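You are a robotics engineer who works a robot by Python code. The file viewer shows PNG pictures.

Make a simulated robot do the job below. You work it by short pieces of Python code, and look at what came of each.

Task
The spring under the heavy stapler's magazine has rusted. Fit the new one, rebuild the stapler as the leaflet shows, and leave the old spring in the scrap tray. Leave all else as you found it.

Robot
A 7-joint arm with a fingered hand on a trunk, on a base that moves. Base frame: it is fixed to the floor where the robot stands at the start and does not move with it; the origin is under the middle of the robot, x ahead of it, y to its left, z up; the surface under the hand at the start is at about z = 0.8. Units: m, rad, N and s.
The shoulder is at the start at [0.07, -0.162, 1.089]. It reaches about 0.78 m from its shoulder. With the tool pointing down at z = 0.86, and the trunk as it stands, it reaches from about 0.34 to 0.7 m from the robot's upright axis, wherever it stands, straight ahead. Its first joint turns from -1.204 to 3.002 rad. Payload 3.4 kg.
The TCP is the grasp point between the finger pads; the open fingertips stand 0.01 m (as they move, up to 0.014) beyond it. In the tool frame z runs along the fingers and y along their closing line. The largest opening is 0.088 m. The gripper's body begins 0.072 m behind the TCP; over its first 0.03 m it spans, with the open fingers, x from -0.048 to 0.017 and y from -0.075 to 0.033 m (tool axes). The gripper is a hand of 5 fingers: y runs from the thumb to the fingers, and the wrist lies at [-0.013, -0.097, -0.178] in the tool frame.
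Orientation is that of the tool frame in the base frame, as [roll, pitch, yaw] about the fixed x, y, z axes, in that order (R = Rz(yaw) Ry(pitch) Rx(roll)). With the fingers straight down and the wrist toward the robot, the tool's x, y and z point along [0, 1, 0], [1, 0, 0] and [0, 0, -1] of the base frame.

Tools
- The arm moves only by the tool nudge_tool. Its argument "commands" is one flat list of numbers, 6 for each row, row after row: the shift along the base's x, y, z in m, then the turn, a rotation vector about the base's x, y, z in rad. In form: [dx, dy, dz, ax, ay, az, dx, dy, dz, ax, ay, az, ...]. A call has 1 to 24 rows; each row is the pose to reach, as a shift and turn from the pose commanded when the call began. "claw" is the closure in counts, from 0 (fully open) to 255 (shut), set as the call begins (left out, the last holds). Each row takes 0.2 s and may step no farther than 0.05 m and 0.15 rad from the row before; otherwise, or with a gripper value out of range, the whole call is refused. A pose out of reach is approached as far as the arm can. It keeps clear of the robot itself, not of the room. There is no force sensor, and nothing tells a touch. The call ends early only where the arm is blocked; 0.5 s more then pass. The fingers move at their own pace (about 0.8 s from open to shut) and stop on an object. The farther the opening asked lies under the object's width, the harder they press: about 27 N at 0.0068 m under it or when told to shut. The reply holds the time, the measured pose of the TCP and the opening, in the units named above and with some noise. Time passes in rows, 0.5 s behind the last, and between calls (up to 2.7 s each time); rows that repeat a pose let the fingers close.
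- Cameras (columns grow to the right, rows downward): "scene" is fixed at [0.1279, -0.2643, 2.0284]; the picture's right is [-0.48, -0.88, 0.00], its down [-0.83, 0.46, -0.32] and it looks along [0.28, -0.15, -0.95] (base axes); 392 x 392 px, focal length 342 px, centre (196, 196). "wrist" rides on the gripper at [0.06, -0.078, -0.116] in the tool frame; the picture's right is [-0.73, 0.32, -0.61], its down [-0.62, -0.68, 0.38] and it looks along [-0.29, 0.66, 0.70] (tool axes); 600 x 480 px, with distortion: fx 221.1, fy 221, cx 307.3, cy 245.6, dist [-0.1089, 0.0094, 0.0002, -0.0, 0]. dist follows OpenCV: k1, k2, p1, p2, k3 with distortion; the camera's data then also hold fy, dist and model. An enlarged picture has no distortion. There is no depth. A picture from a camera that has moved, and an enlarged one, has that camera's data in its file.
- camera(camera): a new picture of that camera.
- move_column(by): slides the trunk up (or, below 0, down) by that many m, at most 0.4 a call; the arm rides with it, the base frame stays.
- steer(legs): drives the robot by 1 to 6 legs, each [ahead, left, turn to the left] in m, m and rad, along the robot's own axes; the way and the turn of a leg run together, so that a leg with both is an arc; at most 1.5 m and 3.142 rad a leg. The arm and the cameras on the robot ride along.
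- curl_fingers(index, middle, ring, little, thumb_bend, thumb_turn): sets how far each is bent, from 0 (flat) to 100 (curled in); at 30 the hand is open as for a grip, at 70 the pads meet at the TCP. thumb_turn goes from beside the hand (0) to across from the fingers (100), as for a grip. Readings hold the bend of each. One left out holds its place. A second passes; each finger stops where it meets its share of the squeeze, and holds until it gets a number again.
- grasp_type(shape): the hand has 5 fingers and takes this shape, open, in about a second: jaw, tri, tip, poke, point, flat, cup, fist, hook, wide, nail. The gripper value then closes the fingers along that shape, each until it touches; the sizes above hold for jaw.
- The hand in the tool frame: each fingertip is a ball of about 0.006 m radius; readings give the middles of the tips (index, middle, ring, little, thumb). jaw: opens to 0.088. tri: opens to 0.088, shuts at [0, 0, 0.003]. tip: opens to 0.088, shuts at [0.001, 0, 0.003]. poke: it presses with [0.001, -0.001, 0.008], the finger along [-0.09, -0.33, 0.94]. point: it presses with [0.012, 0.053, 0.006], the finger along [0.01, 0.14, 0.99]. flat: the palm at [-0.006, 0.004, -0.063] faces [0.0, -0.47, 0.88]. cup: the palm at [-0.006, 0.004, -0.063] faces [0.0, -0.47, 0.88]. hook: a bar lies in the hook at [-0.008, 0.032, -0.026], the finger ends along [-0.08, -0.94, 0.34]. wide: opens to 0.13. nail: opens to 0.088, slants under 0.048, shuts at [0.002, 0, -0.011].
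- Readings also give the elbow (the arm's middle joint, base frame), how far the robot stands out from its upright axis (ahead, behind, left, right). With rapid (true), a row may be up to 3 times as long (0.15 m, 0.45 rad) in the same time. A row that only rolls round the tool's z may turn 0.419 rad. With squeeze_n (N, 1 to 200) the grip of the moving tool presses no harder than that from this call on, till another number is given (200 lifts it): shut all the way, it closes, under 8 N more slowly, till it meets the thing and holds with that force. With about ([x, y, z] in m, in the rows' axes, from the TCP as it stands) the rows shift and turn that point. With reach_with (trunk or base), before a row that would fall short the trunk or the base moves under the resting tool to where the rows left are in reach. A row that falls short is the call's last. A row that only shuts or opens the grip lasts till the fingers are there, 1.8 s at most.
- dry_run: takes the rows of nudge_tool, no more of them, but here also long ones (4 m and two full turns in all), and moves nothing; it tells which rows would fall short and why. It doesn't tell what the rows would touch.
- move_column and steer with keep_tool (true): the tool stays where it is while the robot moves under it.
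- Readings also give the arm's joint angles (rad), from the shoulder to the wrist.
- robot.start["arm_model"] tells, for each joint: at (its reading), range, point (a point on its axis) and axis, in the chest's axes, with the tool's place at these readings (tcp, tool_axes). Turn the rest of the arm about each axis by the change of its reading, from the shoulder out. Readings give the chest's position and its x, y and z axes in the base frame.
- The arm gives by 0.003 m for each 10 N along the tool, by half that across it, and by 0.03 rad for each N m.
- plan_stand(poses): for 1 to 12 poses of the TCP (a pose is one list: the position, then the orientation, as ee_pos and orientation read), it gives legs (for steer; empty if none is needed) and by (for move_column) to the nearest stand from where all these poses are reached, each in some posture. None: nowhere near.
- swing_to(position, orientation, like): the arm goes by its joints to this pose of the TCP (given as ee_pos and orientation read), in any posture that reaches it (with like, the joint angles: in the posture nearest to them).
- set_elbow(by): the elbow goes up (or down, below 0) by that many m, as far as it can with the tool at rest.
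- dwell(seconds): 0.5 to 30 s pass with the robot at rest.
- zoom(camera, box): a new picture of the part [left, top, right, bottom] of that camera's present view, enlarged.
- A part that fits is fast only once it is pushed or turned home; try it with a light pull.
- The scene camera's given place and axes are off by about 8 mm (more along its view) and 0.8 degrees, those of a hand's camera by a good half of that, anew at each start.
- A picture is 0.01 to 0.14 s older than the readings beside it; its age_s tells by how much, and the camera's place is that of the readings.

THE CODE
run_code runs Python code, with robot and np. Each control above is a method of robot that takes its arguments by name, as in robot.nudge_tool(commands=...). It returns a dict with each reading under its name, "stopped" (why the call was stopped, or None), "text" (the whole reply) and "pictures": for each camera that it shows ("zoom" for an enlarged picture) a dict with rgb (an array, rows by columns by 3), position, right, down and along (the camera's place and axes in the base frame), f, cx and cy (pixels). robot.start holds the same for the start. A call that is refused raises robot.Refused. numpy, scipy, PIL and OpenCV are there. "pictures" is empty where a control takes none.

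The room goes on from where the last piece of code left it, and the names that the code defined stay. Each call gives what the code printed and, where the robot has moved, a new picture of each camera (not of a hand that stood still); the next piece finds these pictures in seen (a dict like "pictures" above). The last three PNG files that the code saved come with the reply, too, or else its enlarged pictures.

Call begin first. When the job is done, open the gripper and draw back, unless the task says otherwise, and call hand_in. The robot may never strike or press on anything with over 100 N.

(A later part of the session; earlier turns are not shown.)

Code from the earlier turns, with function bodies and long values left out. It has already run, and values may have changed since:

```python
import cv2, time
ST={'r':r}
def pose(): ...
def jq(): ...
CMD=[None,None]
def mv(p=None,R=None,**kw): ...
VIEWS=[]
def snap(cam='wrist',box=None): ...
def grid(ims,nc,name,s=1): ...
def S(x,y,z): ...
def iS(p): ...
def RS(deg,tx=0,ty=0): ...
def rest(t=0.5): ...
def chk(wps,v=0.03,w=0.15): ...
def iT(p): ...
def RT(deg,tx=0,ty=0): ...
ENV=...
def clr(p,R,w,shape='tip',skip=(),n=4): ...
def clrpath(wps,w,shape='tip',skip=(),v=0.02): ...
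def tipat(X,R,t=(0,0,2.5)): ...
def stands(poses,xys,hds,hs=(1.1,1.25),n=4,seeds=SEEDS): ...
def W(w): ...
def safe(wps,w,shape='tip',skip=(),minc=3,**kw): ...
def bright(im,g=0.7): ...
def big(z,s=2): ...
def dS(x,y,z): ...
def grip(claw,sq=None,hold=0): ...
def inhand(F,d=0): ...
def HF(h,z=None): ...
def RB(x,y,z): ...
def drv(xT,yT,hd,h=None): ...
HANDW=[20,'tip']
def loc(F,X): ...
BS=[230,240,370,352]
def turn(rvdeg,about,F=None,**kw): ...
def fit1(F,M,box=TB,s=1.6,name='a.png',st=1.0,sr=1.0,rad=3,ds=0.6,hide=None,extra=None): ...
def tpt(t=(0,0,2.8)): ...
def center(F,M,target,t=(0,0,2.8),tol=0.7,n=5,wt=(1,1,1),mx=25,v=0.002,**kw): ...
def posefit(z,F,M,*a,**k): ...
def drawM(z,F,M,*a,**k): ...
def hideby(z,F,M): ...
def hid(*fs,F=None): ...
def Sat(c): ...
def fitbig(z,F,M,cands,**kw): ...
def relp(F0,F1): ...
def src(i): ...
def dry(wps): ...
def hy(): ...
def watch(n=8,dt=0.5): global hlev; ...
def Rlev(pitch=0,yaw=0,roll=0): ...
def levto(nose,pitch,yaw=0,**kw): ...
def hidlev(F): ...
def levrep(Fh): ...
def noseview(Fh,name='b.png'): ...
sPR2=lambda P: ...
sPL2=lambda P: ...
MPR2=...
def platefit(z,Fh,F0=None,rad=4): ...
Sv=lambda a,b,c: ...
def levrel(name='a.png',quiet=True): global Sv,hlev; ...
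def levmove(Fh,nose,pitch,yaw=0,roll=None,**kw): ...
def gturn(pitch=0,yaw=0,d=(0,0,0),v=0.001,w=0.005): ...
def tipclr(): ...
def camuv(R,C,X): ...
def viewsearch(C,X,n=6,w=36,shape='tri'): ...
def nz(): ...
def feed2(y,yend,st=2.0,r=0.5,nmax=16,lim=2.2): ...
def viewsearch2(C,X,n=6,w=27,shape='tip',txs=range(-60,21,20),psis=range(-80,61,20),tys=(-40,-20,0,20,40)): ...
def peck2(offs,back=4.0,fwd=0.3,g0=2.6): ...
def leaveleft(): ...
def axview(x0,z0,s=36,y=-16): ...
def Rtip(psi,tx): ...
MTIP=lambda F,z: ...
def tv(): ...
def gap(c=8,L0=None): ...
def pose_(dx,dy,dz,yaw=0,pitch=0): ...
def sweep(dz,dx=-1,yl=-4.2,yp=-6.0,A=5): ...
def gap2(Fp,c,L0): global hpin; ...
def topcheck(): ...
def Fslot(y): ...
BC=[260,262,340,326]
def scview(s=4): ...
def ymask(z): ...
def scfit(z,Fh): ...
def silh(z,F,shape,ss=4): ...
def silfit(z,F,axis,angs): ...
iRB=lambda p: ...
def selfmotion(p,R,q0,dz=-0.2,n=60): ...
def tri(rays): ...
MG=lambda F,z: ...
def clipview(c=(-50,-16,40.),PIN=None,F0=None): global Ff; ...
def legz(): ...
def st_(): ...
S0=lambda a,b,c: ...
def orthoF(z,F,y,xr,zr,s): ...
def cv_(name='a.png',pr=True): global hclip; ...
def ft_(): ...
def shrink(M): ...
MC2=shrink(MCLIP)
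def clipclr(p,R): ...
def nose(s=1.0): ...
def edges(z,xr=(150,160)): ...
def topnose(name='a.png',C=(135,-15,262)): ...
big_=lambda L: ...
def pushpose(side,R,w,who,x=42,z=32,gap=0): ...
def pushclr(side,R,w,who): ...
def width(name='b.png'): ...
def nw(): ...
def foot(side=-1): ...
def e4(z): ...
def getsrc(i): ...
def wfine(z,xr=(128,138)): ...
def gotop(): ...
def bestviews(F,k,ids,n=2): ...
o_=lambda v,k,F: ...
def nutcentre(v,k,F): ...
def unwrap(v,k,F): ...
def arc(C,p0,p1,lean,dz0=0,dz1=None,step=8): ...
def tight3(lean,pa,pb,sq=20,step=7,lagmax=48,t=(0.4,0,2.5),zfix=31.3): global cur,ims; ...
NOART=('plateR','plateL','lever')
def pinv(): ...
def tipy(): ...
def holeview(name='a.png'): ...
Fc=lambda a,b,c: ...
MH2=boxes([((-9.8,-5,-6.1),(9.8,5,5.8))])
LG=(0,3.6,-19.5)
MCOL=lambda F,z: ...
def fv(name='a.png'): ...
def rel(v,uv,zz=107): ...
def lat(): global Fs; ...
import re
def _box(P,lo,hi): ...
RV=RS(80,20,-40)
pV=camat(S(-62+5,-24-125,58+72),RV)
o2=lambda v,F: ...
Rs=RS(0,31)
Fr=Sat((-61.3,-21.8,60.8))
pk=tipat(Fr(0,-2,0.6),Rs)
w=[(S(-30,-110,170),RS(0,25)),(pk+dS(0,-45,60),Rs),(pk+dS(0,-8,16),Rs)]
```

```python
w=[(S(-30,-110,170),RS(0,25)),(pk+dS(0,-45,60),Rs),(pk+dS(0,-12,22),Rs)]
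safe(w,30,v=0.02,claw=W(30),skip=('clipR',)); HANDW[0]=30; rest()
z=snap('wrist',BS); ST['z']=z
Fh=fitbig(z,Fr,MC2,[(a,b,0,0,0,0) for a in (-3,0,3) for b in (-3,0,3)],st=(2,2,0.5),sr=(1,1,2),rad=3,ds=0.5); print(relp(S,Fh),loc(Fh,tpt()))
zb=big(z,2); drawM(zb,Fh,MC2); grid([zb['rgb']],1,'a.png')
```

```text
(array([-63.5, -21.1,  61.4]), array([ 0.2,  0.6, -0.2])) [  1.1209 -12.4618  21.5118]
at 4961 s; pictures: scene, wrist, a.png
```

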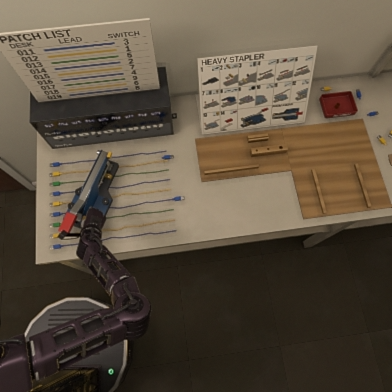

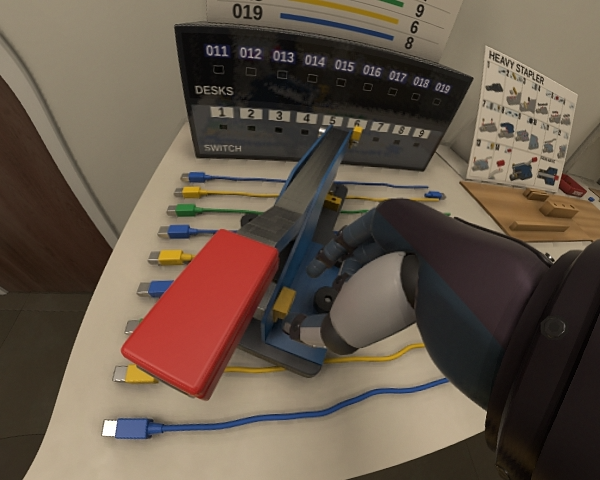

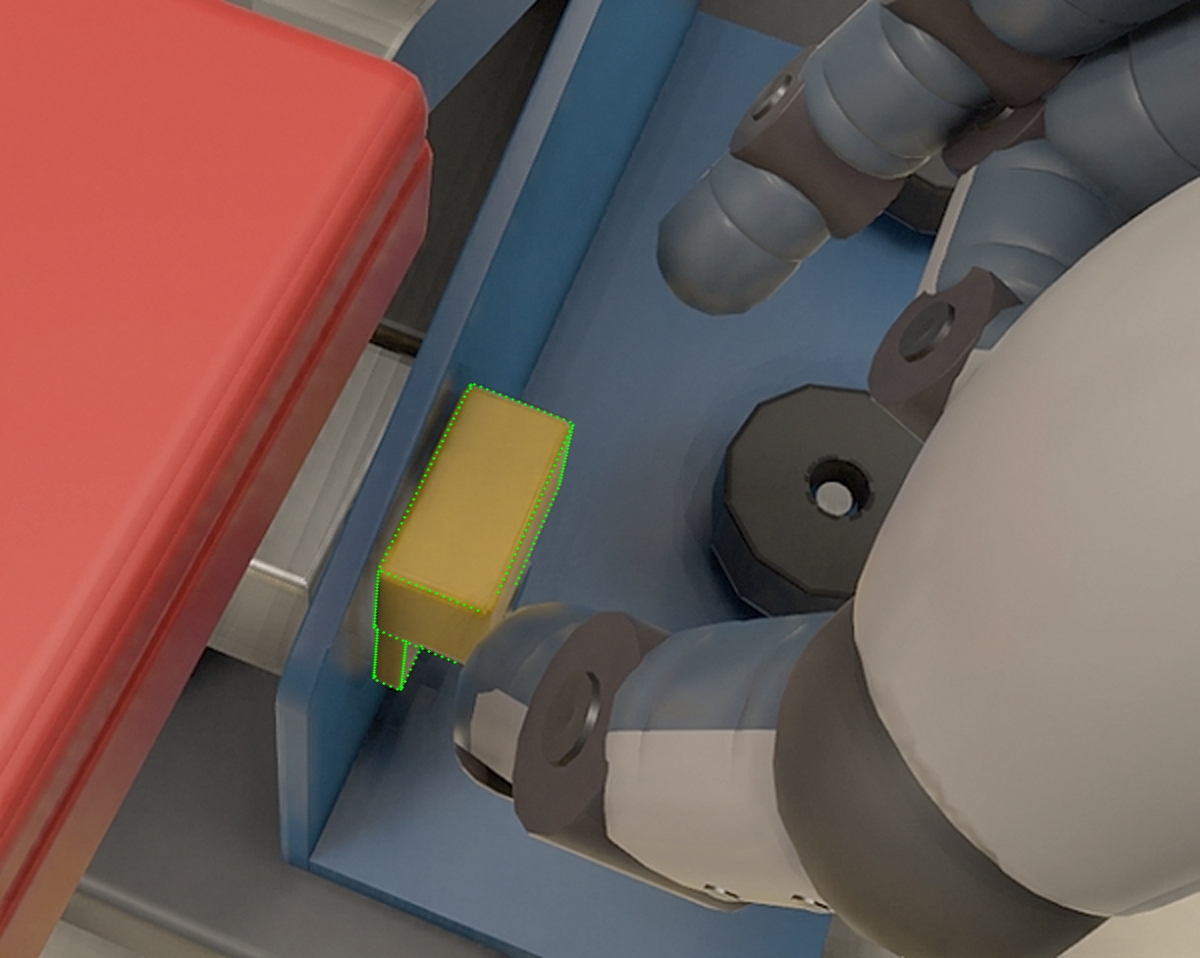

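```python
Fg=Fh
Fh=center(Fg,MC2,(0,-3.5,7),n=2,box=BS,st=(1.2,1.2,0.4),sr=0.7,name=None,v=0.003)
Fh=center(Fg,MH2,(0,-1.6,0.5),n=5,box=BS,tol=0.6,st=(1.2,1.2,0.3),sr=0.5,name='a.png',v=0.0012,s=2); st_(); print(relp(S,Fh)); ft_()
```

```text
c 0 [  1.2 -12.5  21.2] [-0.1 -0.   0.3 -0.   0.   0. ]
  c 1 [-0.3 -4.5  6.8] [ 0.5 -2.5  0.3 -0.1  0.3 -0.2]
  c 0 [-0.4 -4.5  6.9] [ 0.6 -2.5  0.2 -0.4  0.2  0. ]
  c 1 [-0.8 -1.2 -0.3] [ 1.8 -2.5  0.5 -0.8 -0.1 -0.3]
  c 2 [-0.3 -2.   0.5] [ 1.3 -0.7  0.5 -0.7 -0.  -0.3]
hand [-62.1 -26.3  64. ] lag [-0.6 -0.8 -1.5] 0.0282 45.0
(array([-62.2, -21.8,  61.9]), array([-0.6,  0.6, -0.4]))
    tips [0.0007, 0.0219, 0.004] [0.0007, -0.0231, 0.0031]
at 4965 s; pictures: scene, wrist, a.png
```

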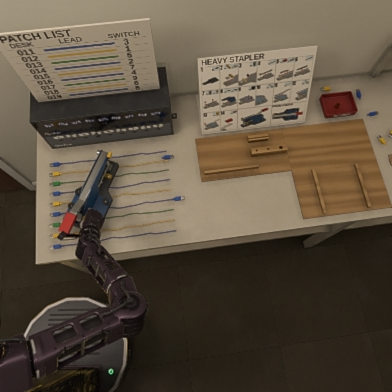

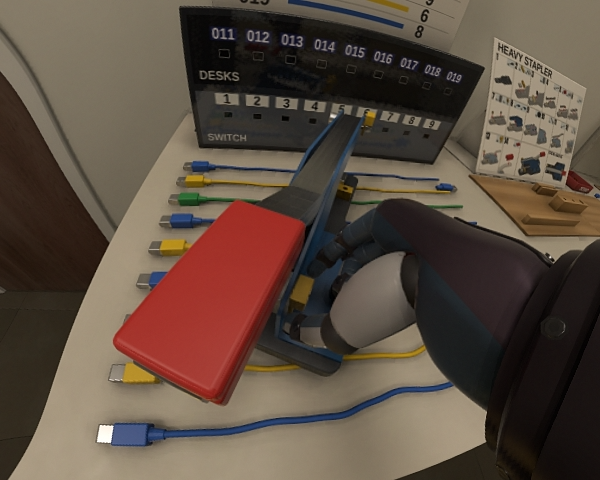

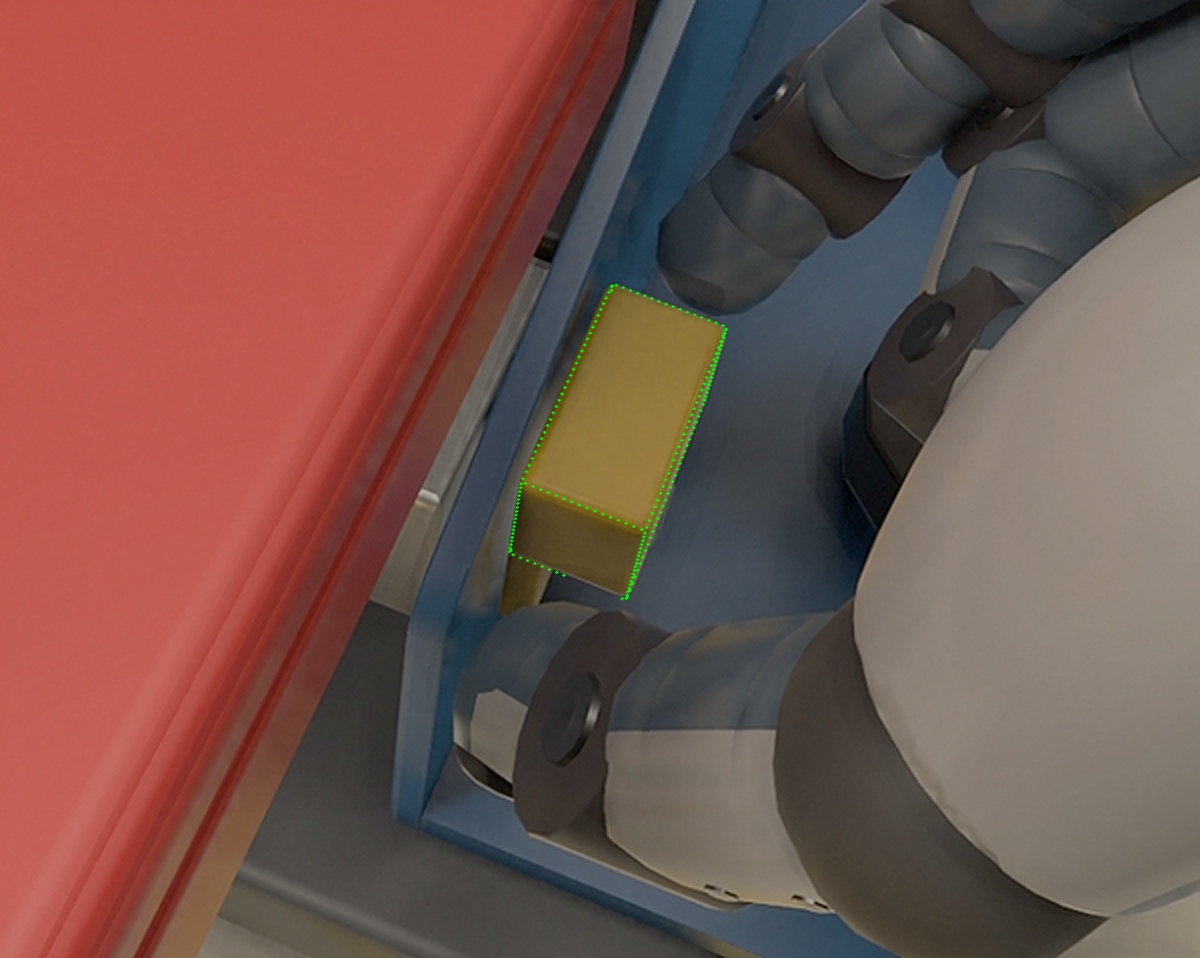

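```python
grip(255,sq=13); HANDW[0]=18; e0=st_()
Fh=fit1(Fh,MH2,box=BS,name=None,st=(0.7,0.7,0.3)); print(relp(S,Fh),loc(Fh,tpt())); hclip=inhand(Fh)
P0=CMD[0].copy(); ims=[bright(snap('wrist',BC)['rgb'])]
for dz in (3,3,3):
    mv(CMD[0]+dS(0,0,dz),v=0.001); e=st_(); ft_()
    ims.append(bright(snap('wrist',BC)['rgb']))
    if abs(e[1])>3 or e[2]<-3.5: break
grid(ims,2,'a.png',1.2)
```

```text
grip 0.0148 [64.0, 97.0, 98.0, 99.0, 63.0, 100.0] [[0.0037, 0.0117, 0.003], [-0.0077, -0.0029, -0.0442], [0.0016, -0.015, 0.0018]]
hand [-62.8 -27.5  64. ] lag [-1.2 -1.9 -1.5] 0.0148 26.7
(array([-62.7, -22.7,  62.1]), array([-1. ,  0. , -0.9])) [-0.421  -3.7041 -1.2098]
hand [-61.8 -25.3  66.9] lag [-0.2  0.2 -1.6] 0.0139 26.6
    tips [-0.0004, 0.0127, 0.0029] [-0.0003, -0.0139, 0.0017]
hand [-62.6 -25.6  70.9] lag [-1.1 -0.1 -0.6] 0.0123 22.1
    tips [0.0009, 0.0099, 0.003] [-0.0002, -0.0122, 0.0025]
hand [-61.  -25.1  73.4] lag [ 0.5  0.4 -1.1] 0.0117 22.7
    tips [0.0014, 0.0105, 0.0029] [-0.0002, -0.0122, 0.0025]
at 4970 s; pictures: scene, wrist, a.png
```

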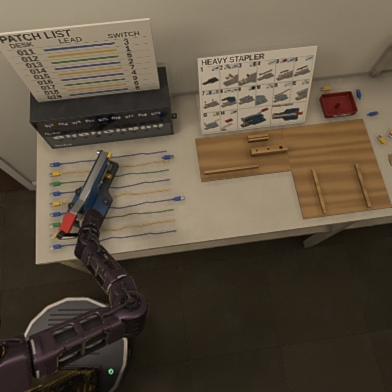

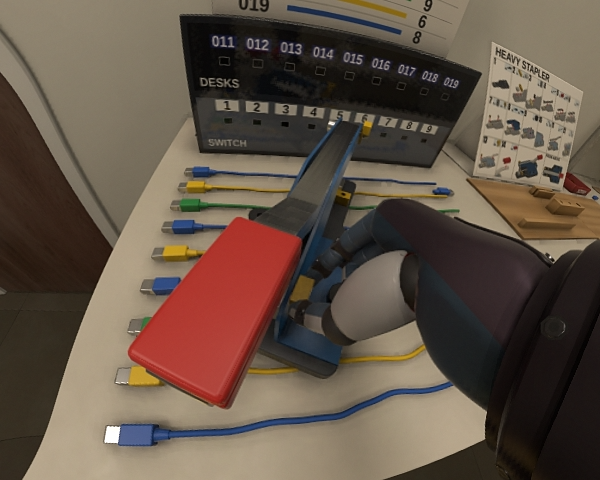

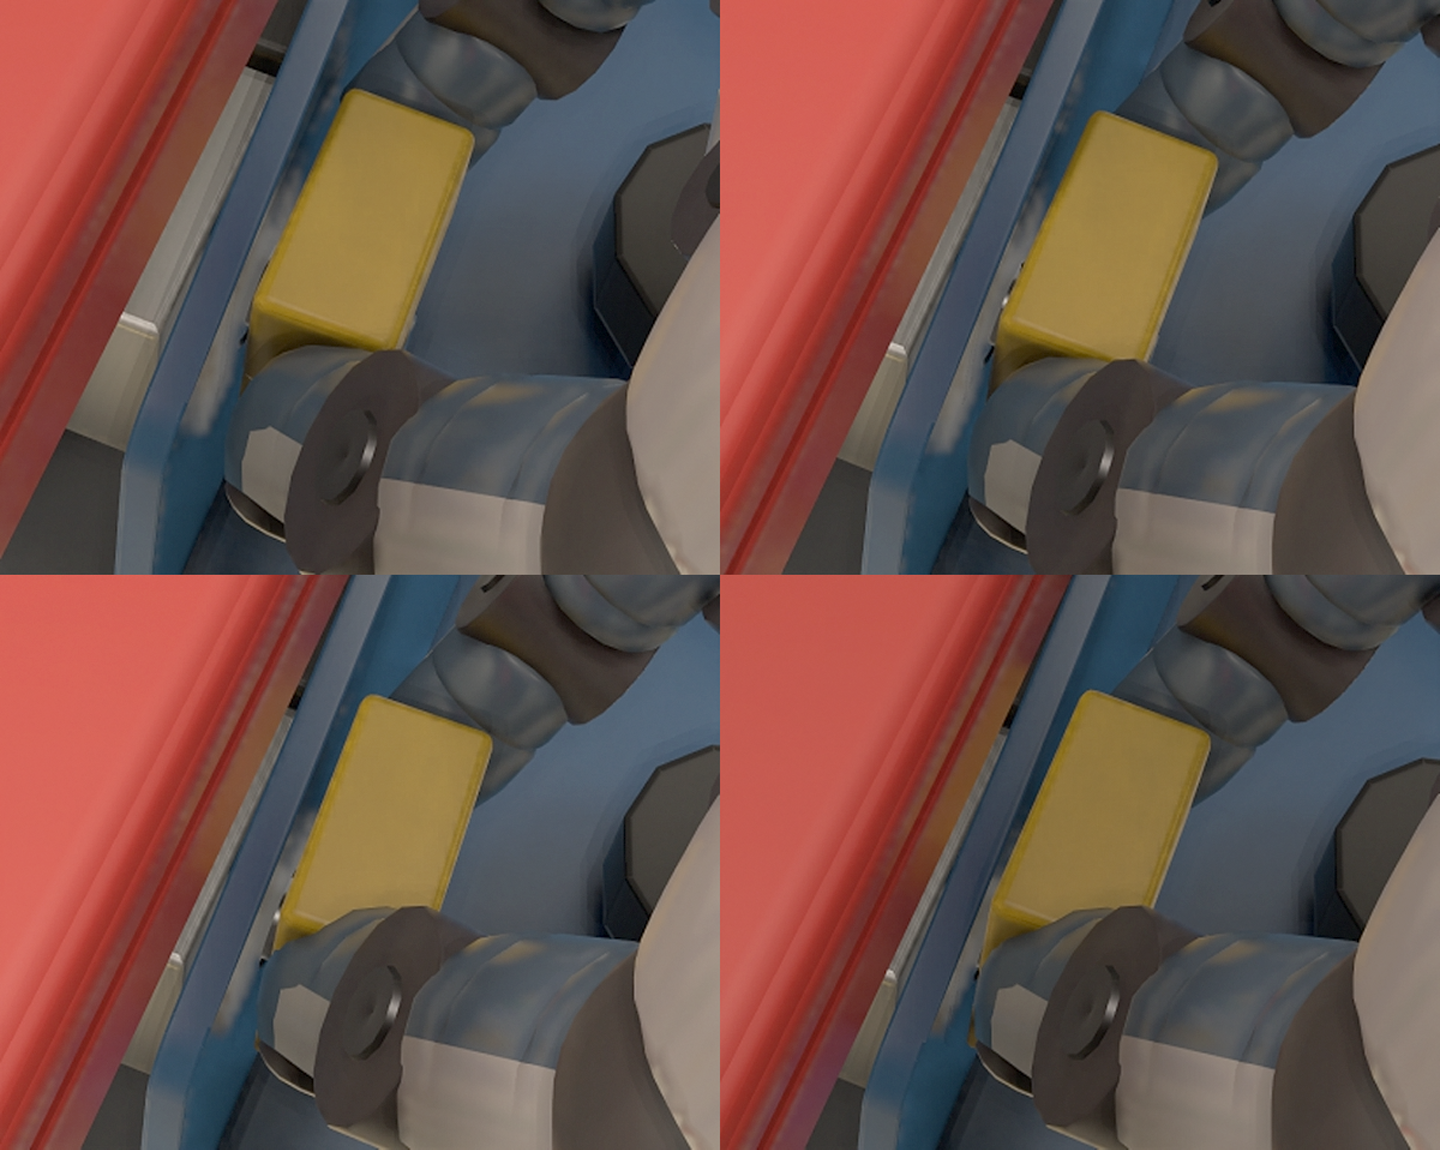

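```python
z=snap('wrist',BS); ST['z']=z
F0=HF(hclip,z)
Fh=fitbig(z,F0,MH2,[(0,b,c,r,0,a) for a in (-6,0) for r in (-10,0) for b in (0,1.5) for c in (0,-3)],st=(1.5,1.5,1.5),sr=(5,3,5),rad=2,ds=0.5); print(relp(S,Fh),loc(Fh,tpt()))
zb=big(z,2); drawM(zb,Fh,MC2); grid([zb['rgb']],1,'a.png')
ids=[v['id'] for v in VIEWS[2030:2420] if v.get('box') is not None and (list(np.round(v['box']))==BC or list(np.round(v['box']))==[250,258,340,330])]; print(ids)
sel=[2035,2040,2053,2055,2057,2059,2061,2063,2069,2085,2087,2089,2091,2093,2095,2106,2112,2125,2129]
ims=[]
for i in sel:
    im=cv2.resize(bright(VIEWS[i]['rgb']),(330,264)); cv2.putText(im,str(i),(5,25),0,0.8,(255,255,255),2); ims.append(im)
grid(ims,5,'b.png')
```

```text
(array([-60.3, -21.6,  69.8]), array([-3.4, -1.7, -0.7])) [-0.3433 -2.0578  1.1306]
[2035, 2040, 2053, 2055, 2057, 2059, 2061, 2063, 2069, 2085, 2087, 2089, 2091, 2093, 2095, 2106, 2108, 2110, 2112, 2125, 2129, 2135, 2144, 2145, 2174, 2381, 2388, 2389, 2390, 2396, 2399, 2405, 2409]
at 4970 s; pictures: a.png, b.png
```

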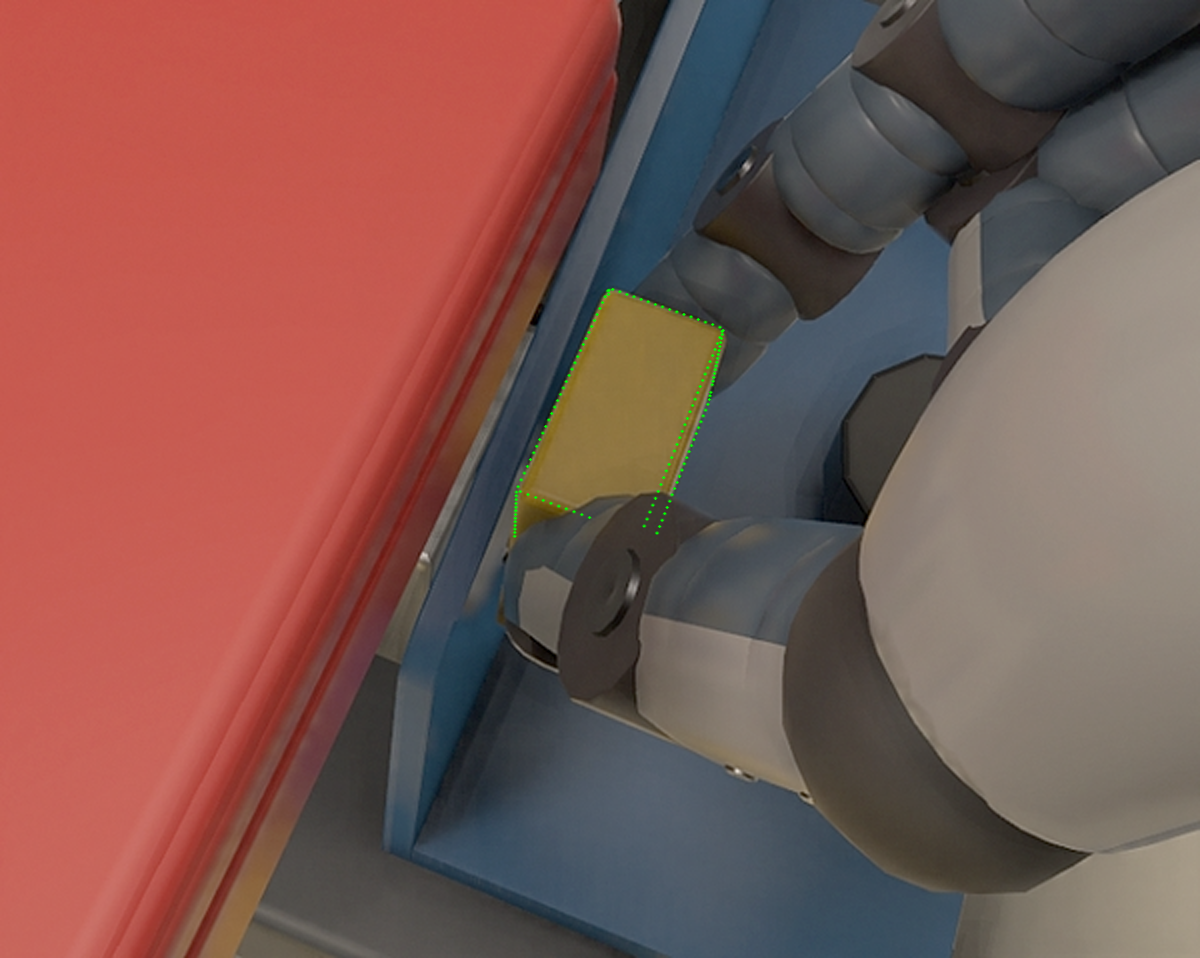

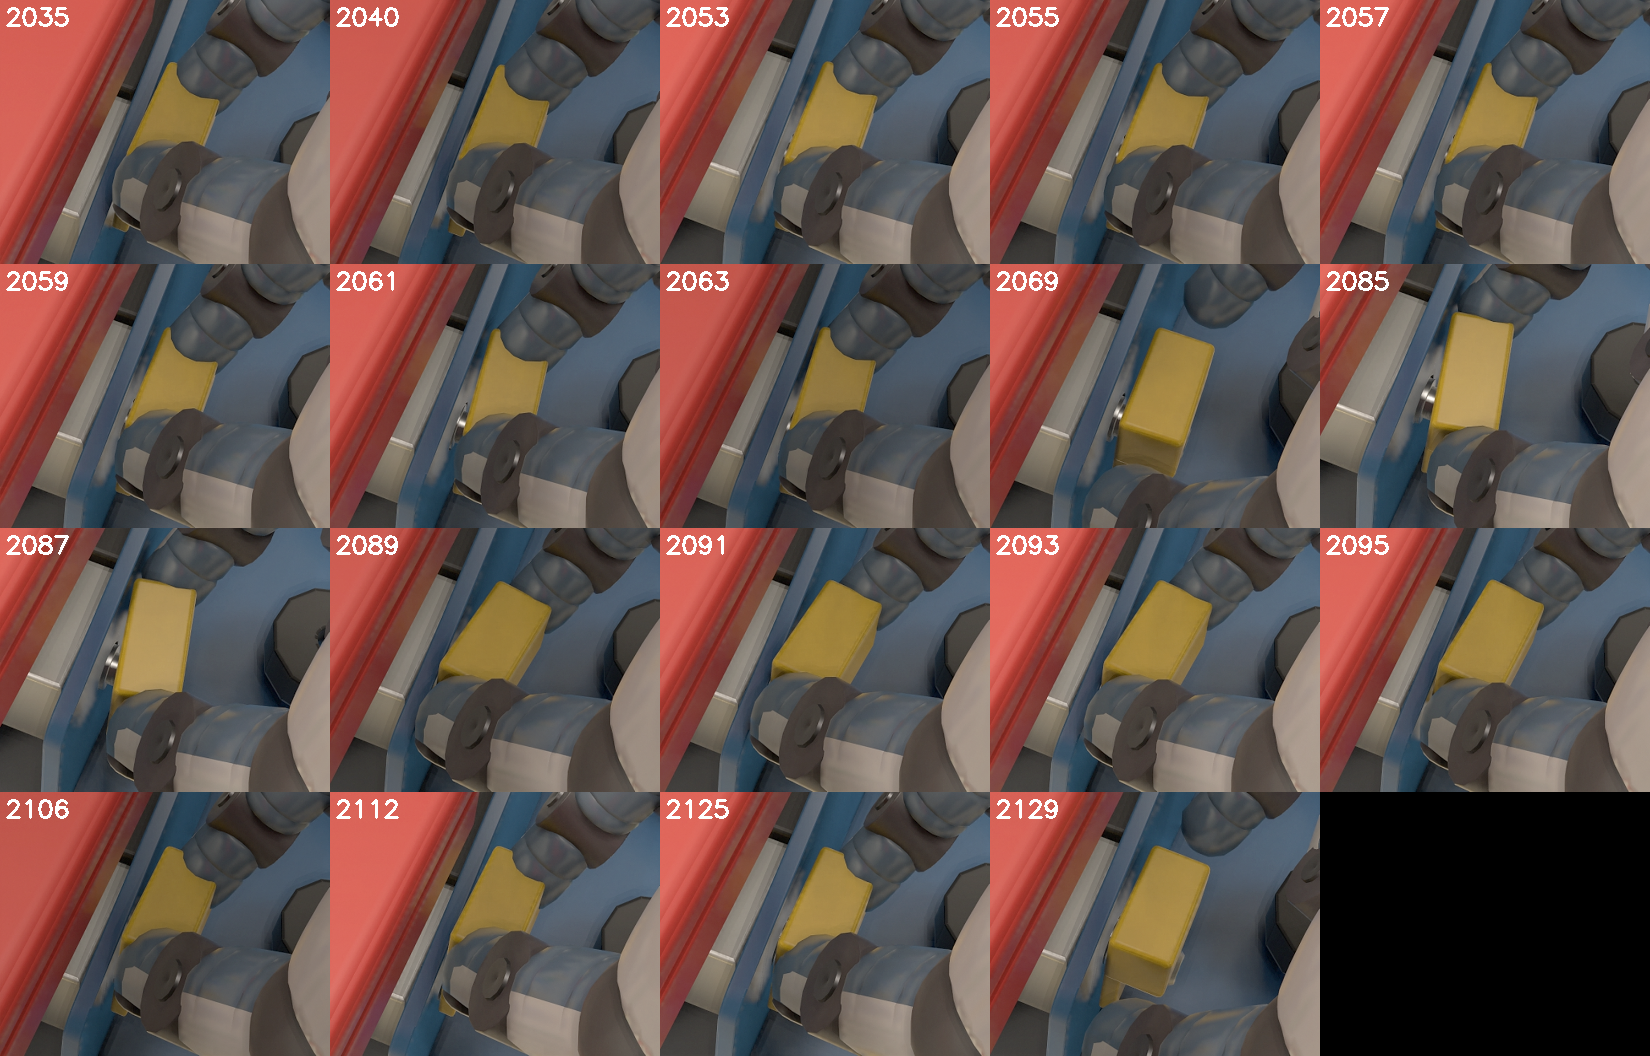

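```python
hclip=inhand(Fh)
zdeep=[v for v in VIEWS[-30:] if v.get('box') is not None and list(np.round(v['box']))==BS]; print([v['id'] for v in zdeep])
def rel2(z,Fc0,name=None,show=True):
    ST['z']=z; c=np.array((-50,-16,40.))
    Fh,xh=posefit(z,Fc0,MH2,(0.8,1,0.5),(2,1,2),rad=2,ds=0.4); hd0=hideby(z,Fh,MC2); hd1=hid(ENV['lever']); hd=lambda X:hd0(X)|hd1(X)
    M0=dict(MPR2); M0['L']=[(a-c,b-c) for a,b in MPR2['L']]
    if MPR2.get('sdf'): M0['sdf']=lambda P:MPR2['sdf'](P+c)
    F1,x1=posefit(z,Sat(c+PLOFF),M0,(2,2,0.2),(0.1,0.1,0.5),rad=3,ds=1.0,hide=hd); Ff=lambda a,b,d:F1(a-c[0],b-c[1],d-c[2])
    zb=big(z,2); drawM(zb,Fh,MC2); drawM(zb,Ff,MPR2,(255,0,0),hd); ST['zb']=zb
    if name: grid([zb['rgb']],1,name)
    print('  clip',xh.round(1),'plate',x1.round(1),'head',relp(Ff,Fh),'legs',loc(Ff,Fh(*LG)).round(1)); return Fh,Ff
PLOFF=np.array([-0.5,0,0.])
a,b=rel2(zdeep[-3],Sat((-62.2,-21.8,61.9)),'b.png')
for dz in (3,4,4,4):
    mv(CMD[0]+dS(0,0,dz),v=0.0012); e=st_(); ft_()
    if abs(e[1])>3 or e[2]<-3.8: break
rest(); z=snap('wrist',BS); Fh,Ff=rel2(z,HF(hclip,z),'a.png')
```

```text
[2466, 2467, 2468, 2469, 2470, 2471, 2474, 2482]
  clip [-0.4 -0.   0.6 -1.1  0.4 -0.5] plate [-1.7  0.8 -0.1  0.1 -0.1  0.5] head (array([-60.4, -22.5,  62.6]), array([-1.2,  0.4, -1. ])) legs [-60.5 -19.3  43.1]
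hand [-61.5 -26.2  77.7] lag [ 0.1 -0.7  0.2] 0.0117 24.0
    tips [0.0014, 0.0105, 0.0029] [0.0008, -0.0135, 0.0021]
hand [-61.5 -26.9  80.2] lag [ 0.1 -1.4 -1.3] 0.0119 24.0
    tips [0.0014, 0.0105, 0.0029] [0.0008, -0.0135, 0.0021]
hand [-61.8 -26.4  85.4] lag [-0.3 -0.9 -0.1] 0.0119 24.0
    tips [0.0014, 0.0105, 0.0029] [0.0008, -0.0135, 0.0021]
hand [-62.6 -26.1  89. ] lag [-1.1 -0.6 -0.5] 0.0119 24.0
    tips [0.0014, 0.0105, 0.0029] [0.0008, -0.0135, 0.0021]
  clip [-0.3 -0.   0.1  1.3  0.4 -0.1] plate [-1.2  0.3 -0.1  0.2 -0.   0.2] head (array([-60.8, -22.6,  85.3]), array([-2.4, -1.1, -0.9])) legs [-60.4 -19.9  65.7]
at 4975 s; pictures: scene, wrist, b.png, a.png
```

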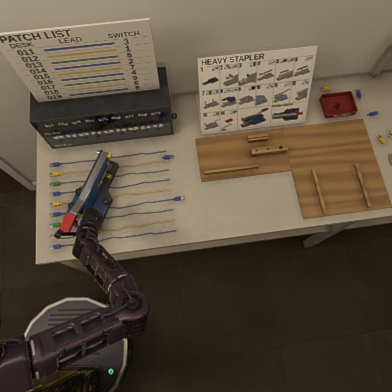

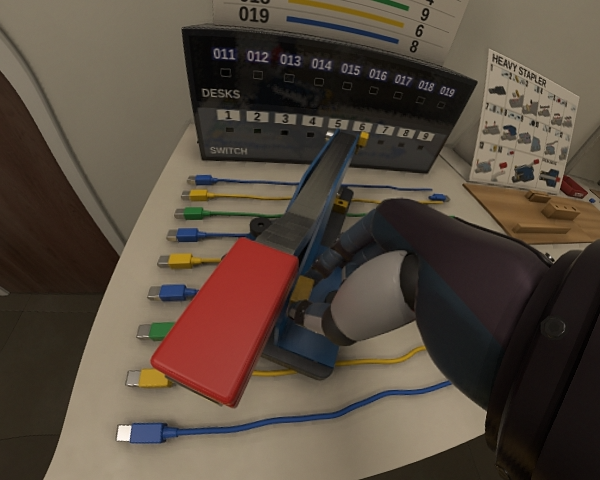

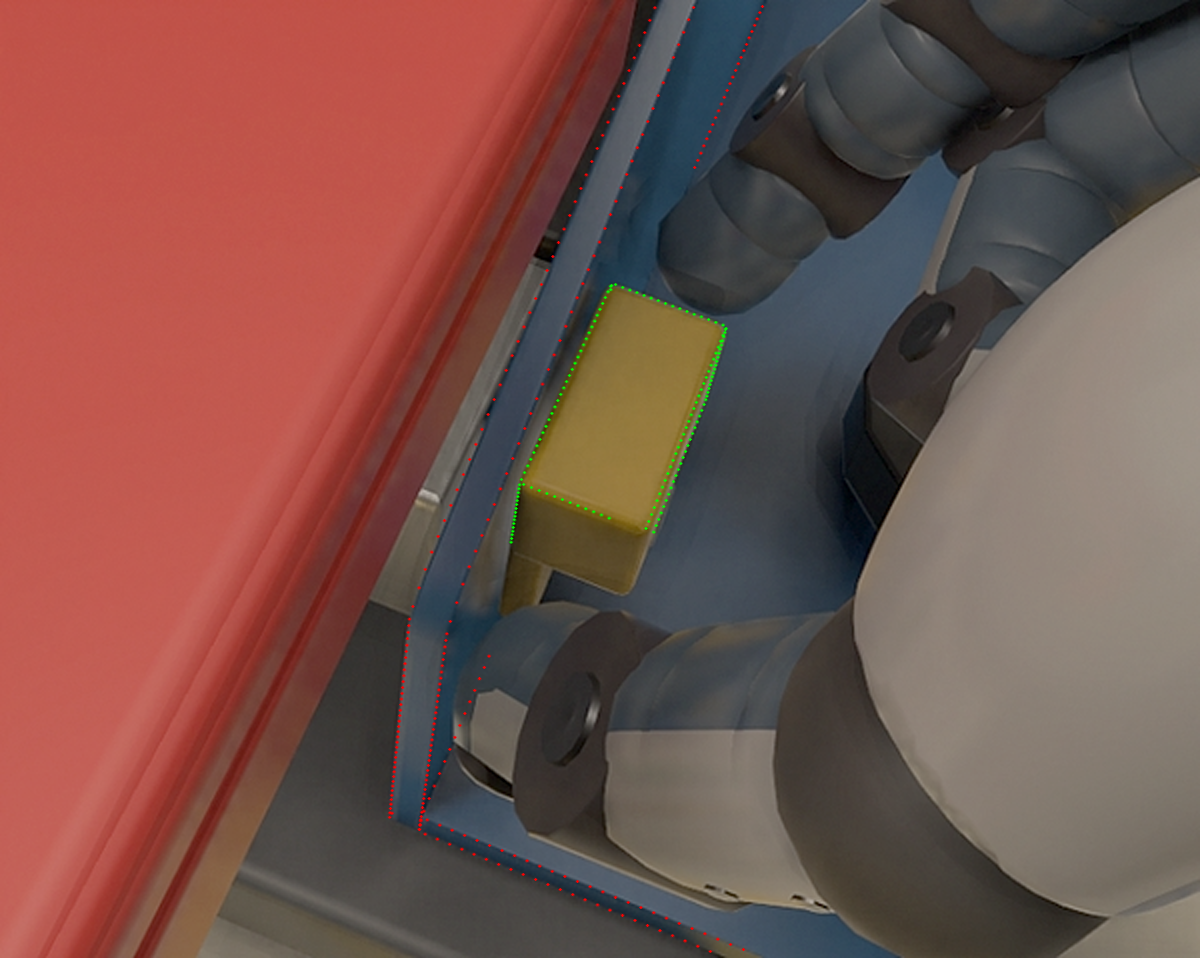

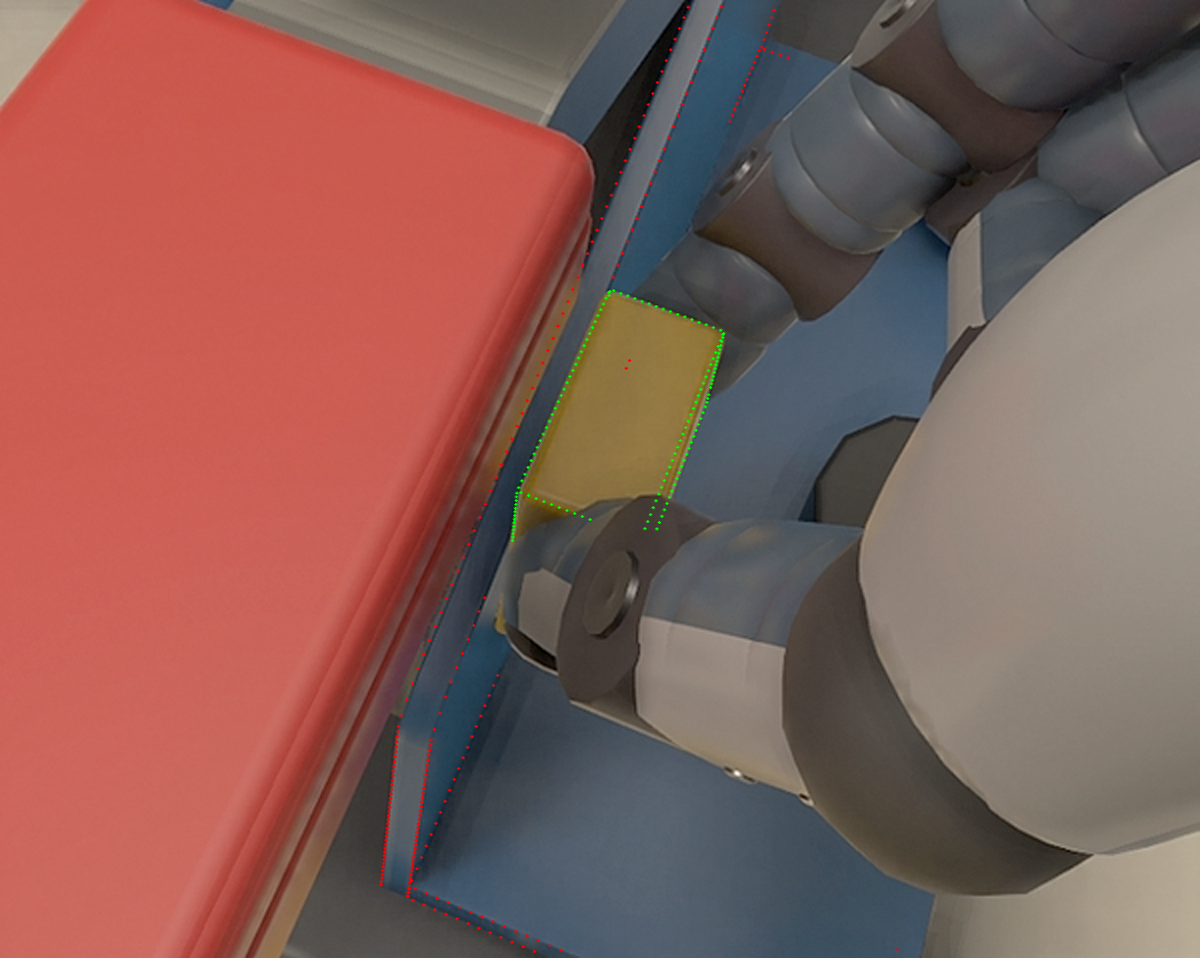

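```python
rest(1.0); mv(CMD[0]+dS(0,0.3,-7.5),v=0.001); st_()
z=snap('wrist',BS); Fh,Ff=rel2(z,HF(hclip,z),'a.png')
```

```text
hand [-62.1 -26.3  81.9] lag [-0.5 -1.1 -0.1] 0.0119 24.0
  clip [-0.2 -0.   0.1  0.4 -0.1  0.4] plate [-1.9  1.9 -0.1  0.2 -0.   0.3] head (array([-60.2, -23.2,  78. ]), array([-3.3, -1.5, -0.5])) legs [-59.7 -20.7  58.4]
at 4977 s; pictures: scene, wrist, a.png
```

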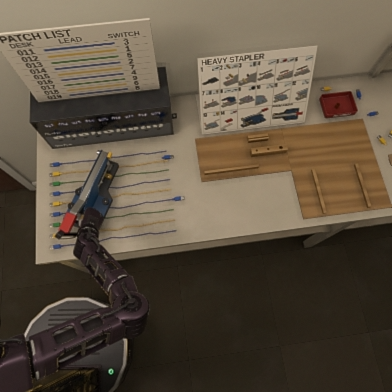

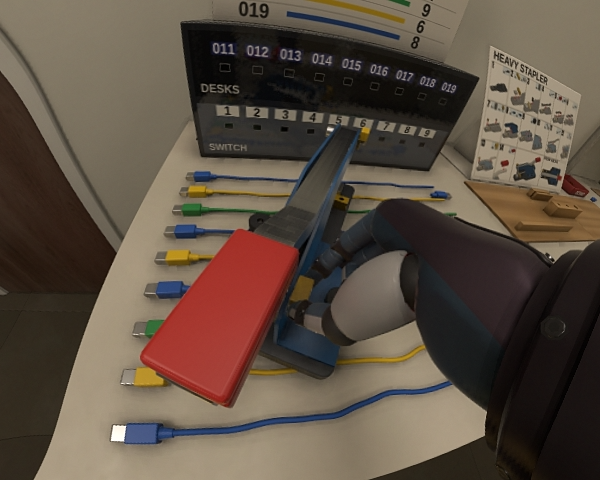

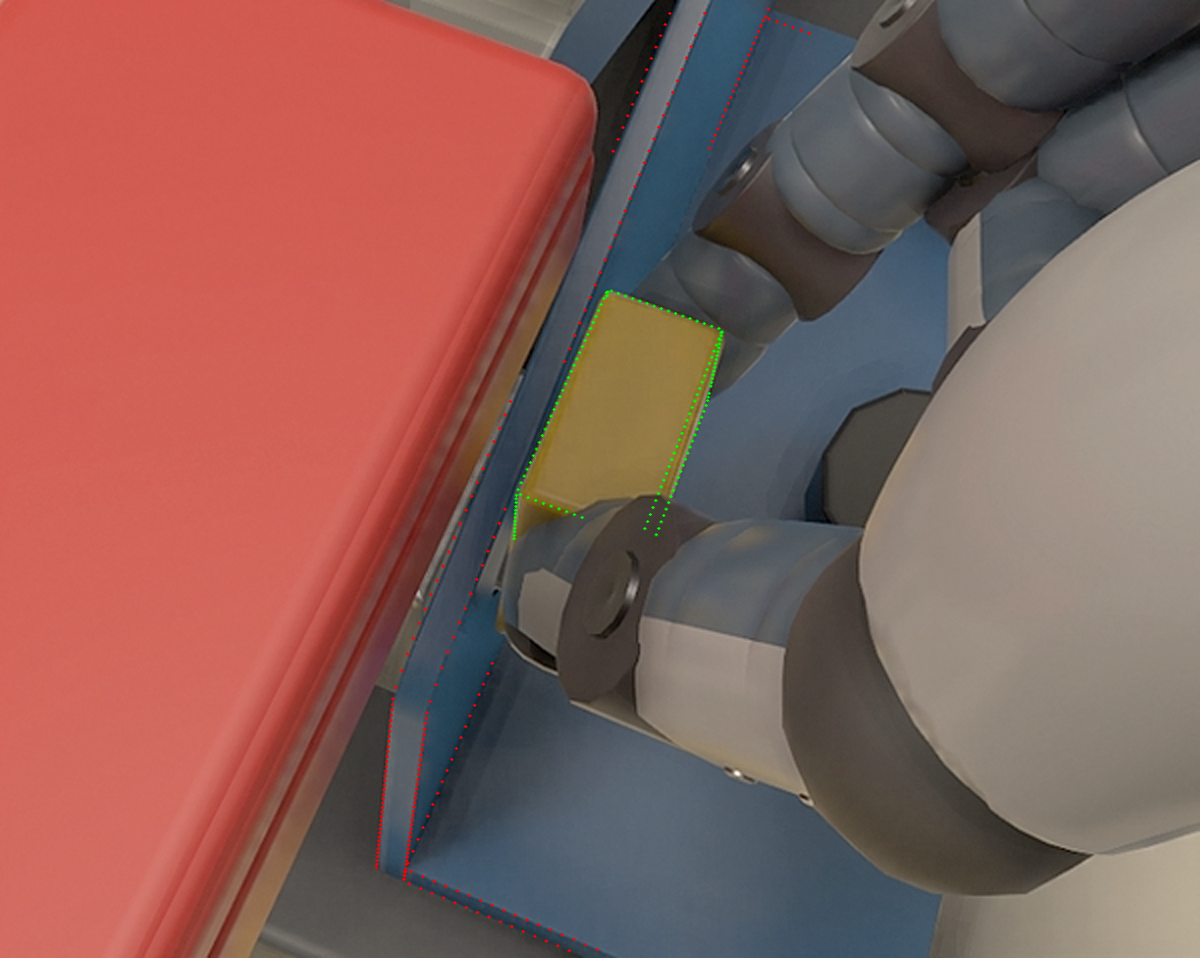

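```python
turn((2.2,1.0,0),Fh(0,0,0),S,w=0.03); st_()
for i in range(4):
    z=snap('wrist',BS); Fh,Ff=rel2(z,HF(hclip,z),'a.png'); d=np.array([-60.5,-19.5])-loc(Ff,Fh(*LG))[:2]
    if abs(d[0])<0.45 and abs(d[1])<0.35 or i==3: break
    mv(CMD[0]+dS(d[0]*0.8,d[1]*0.8,0),v=0.0007); st_()
```

```text
hand [-62.7 -25.8  81.5] lag [-1.2 -0.4 -0.3] 0.0119 24.0
  clip [-0.2 -0.   0.1  0.6  0.1  0.3] plate [-2.1  0.8 -0.1  0.3 -0.1  0.2] head (array([-60.7, -23. ,  77.9]), array([-0.8, -0.4, -0.6])) legs [-60.5 -19.7  58.3]
at 4978 s; pictures: scene, wrist, a.png
```

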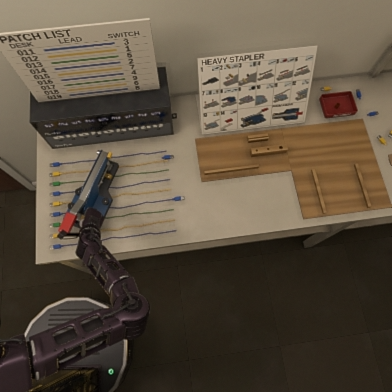

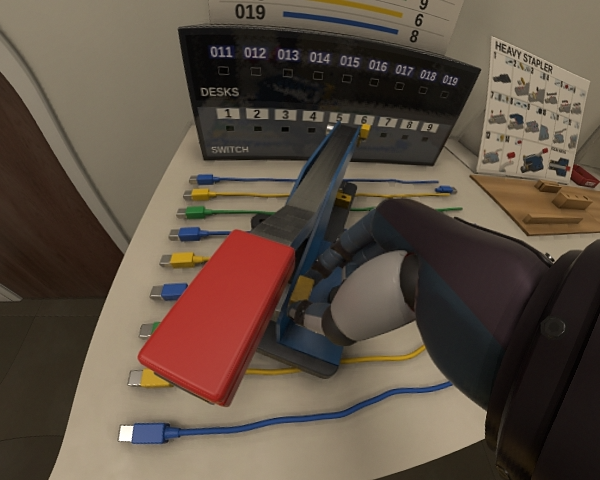

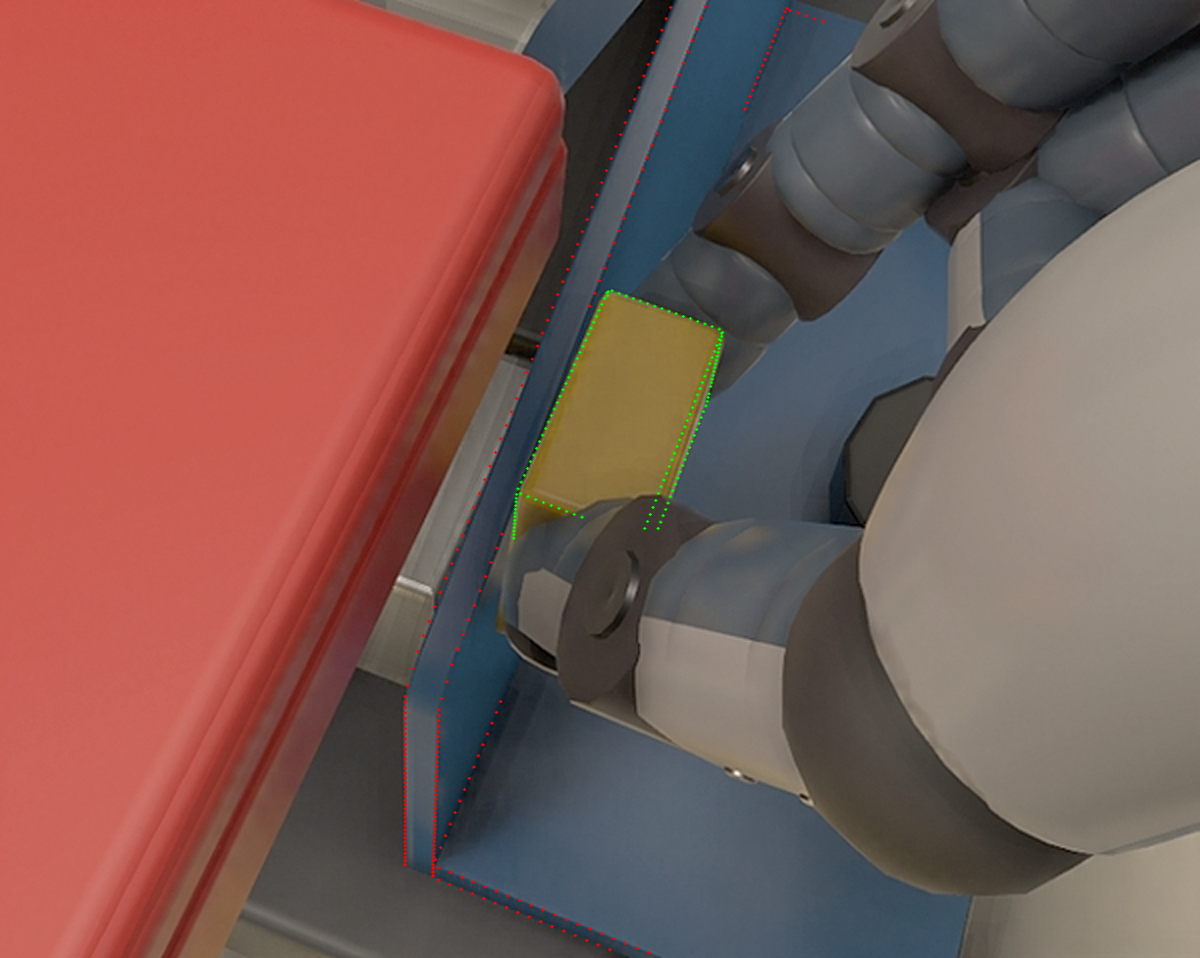

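```python
z00=iS(CMD[0])[2]; ims=[]
for i in range(11):
    mv(CMD[0]+dS(0,0,-1.6),v=0.0008); e=st_()
    if i in (3,6): ims.append(bright(snap('wrist',BC)['rgb']))
    if abs(e[1])>3 or e[2]>2.2: break
print('gone',z00-iS(CMD[0])[2]); ft_(); ims.append(bright(snap('wrist',BC)['rgb'])); grid(ims,3,'b.png')
z=snap('wrist',BS); Fh,Ff=rel2(z,HF(hclip,z),'a.png')
```

```text
hand [-62.5 -26.1  80.2] lag [-1.  -0.7 -0. ] 0.0119 24.0
hand [-62.7 -26.7  78. ] lag [-1.2 -1.3 -0.6] 0.0119 24.0
hand [-63.  -25.9  77.3] lag [-1.5 -0.6  0.2] 0.0119 24.0
hand [-62.2 -26.   74.6] lag [-0.7 -0.6 -0.8] 0.0119 22.0
hand [-61.8 -26.1  73.3] lag [-0.3 -0.7 -0.6] 0.0118 22.4
hand [-62.3 -26.2  71.8] lag [-0.8 -0.8 -0.4] 0.0118 22.4
hand [-62.2 -26.4  71.4] lag [-0.7 -1.1  0.8] 0.0117 22.4
hand [-61.7 -26.5  68.4] lag [-0.3 -1.1 -0.6] 0.0117 20.6
hand [-62.8 -25.7  68. ] lag [-1.3 -0.3  0.5] 0.0117 20.6
hand [-62.8 -25.9  66.5] lag [-1.3 -0.5  0.6] 0.0117 20.6
hand [-62.8 -25.8  64.5] lag [-1.3 -0.5  0.3] 0.0117 20.6
gone 17.60000000000049
    tips [0.0015, 0.0098, 0.0026] [-0.0005, -0.0108, 0.0015]
  clip [ 1.3 -0.1  0.7  1.2  0.1  0.3] plate [-1.1  1.2 -0.1  0.1 -0.1  0. ] head (array([-59. , -23. ,  61.5]), array([-0.1, -0.5, -0.3])) legs [-58.8 -19.4  42. ]
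at 4986 s; pictures: scene, wrist, b.png, a.png
```

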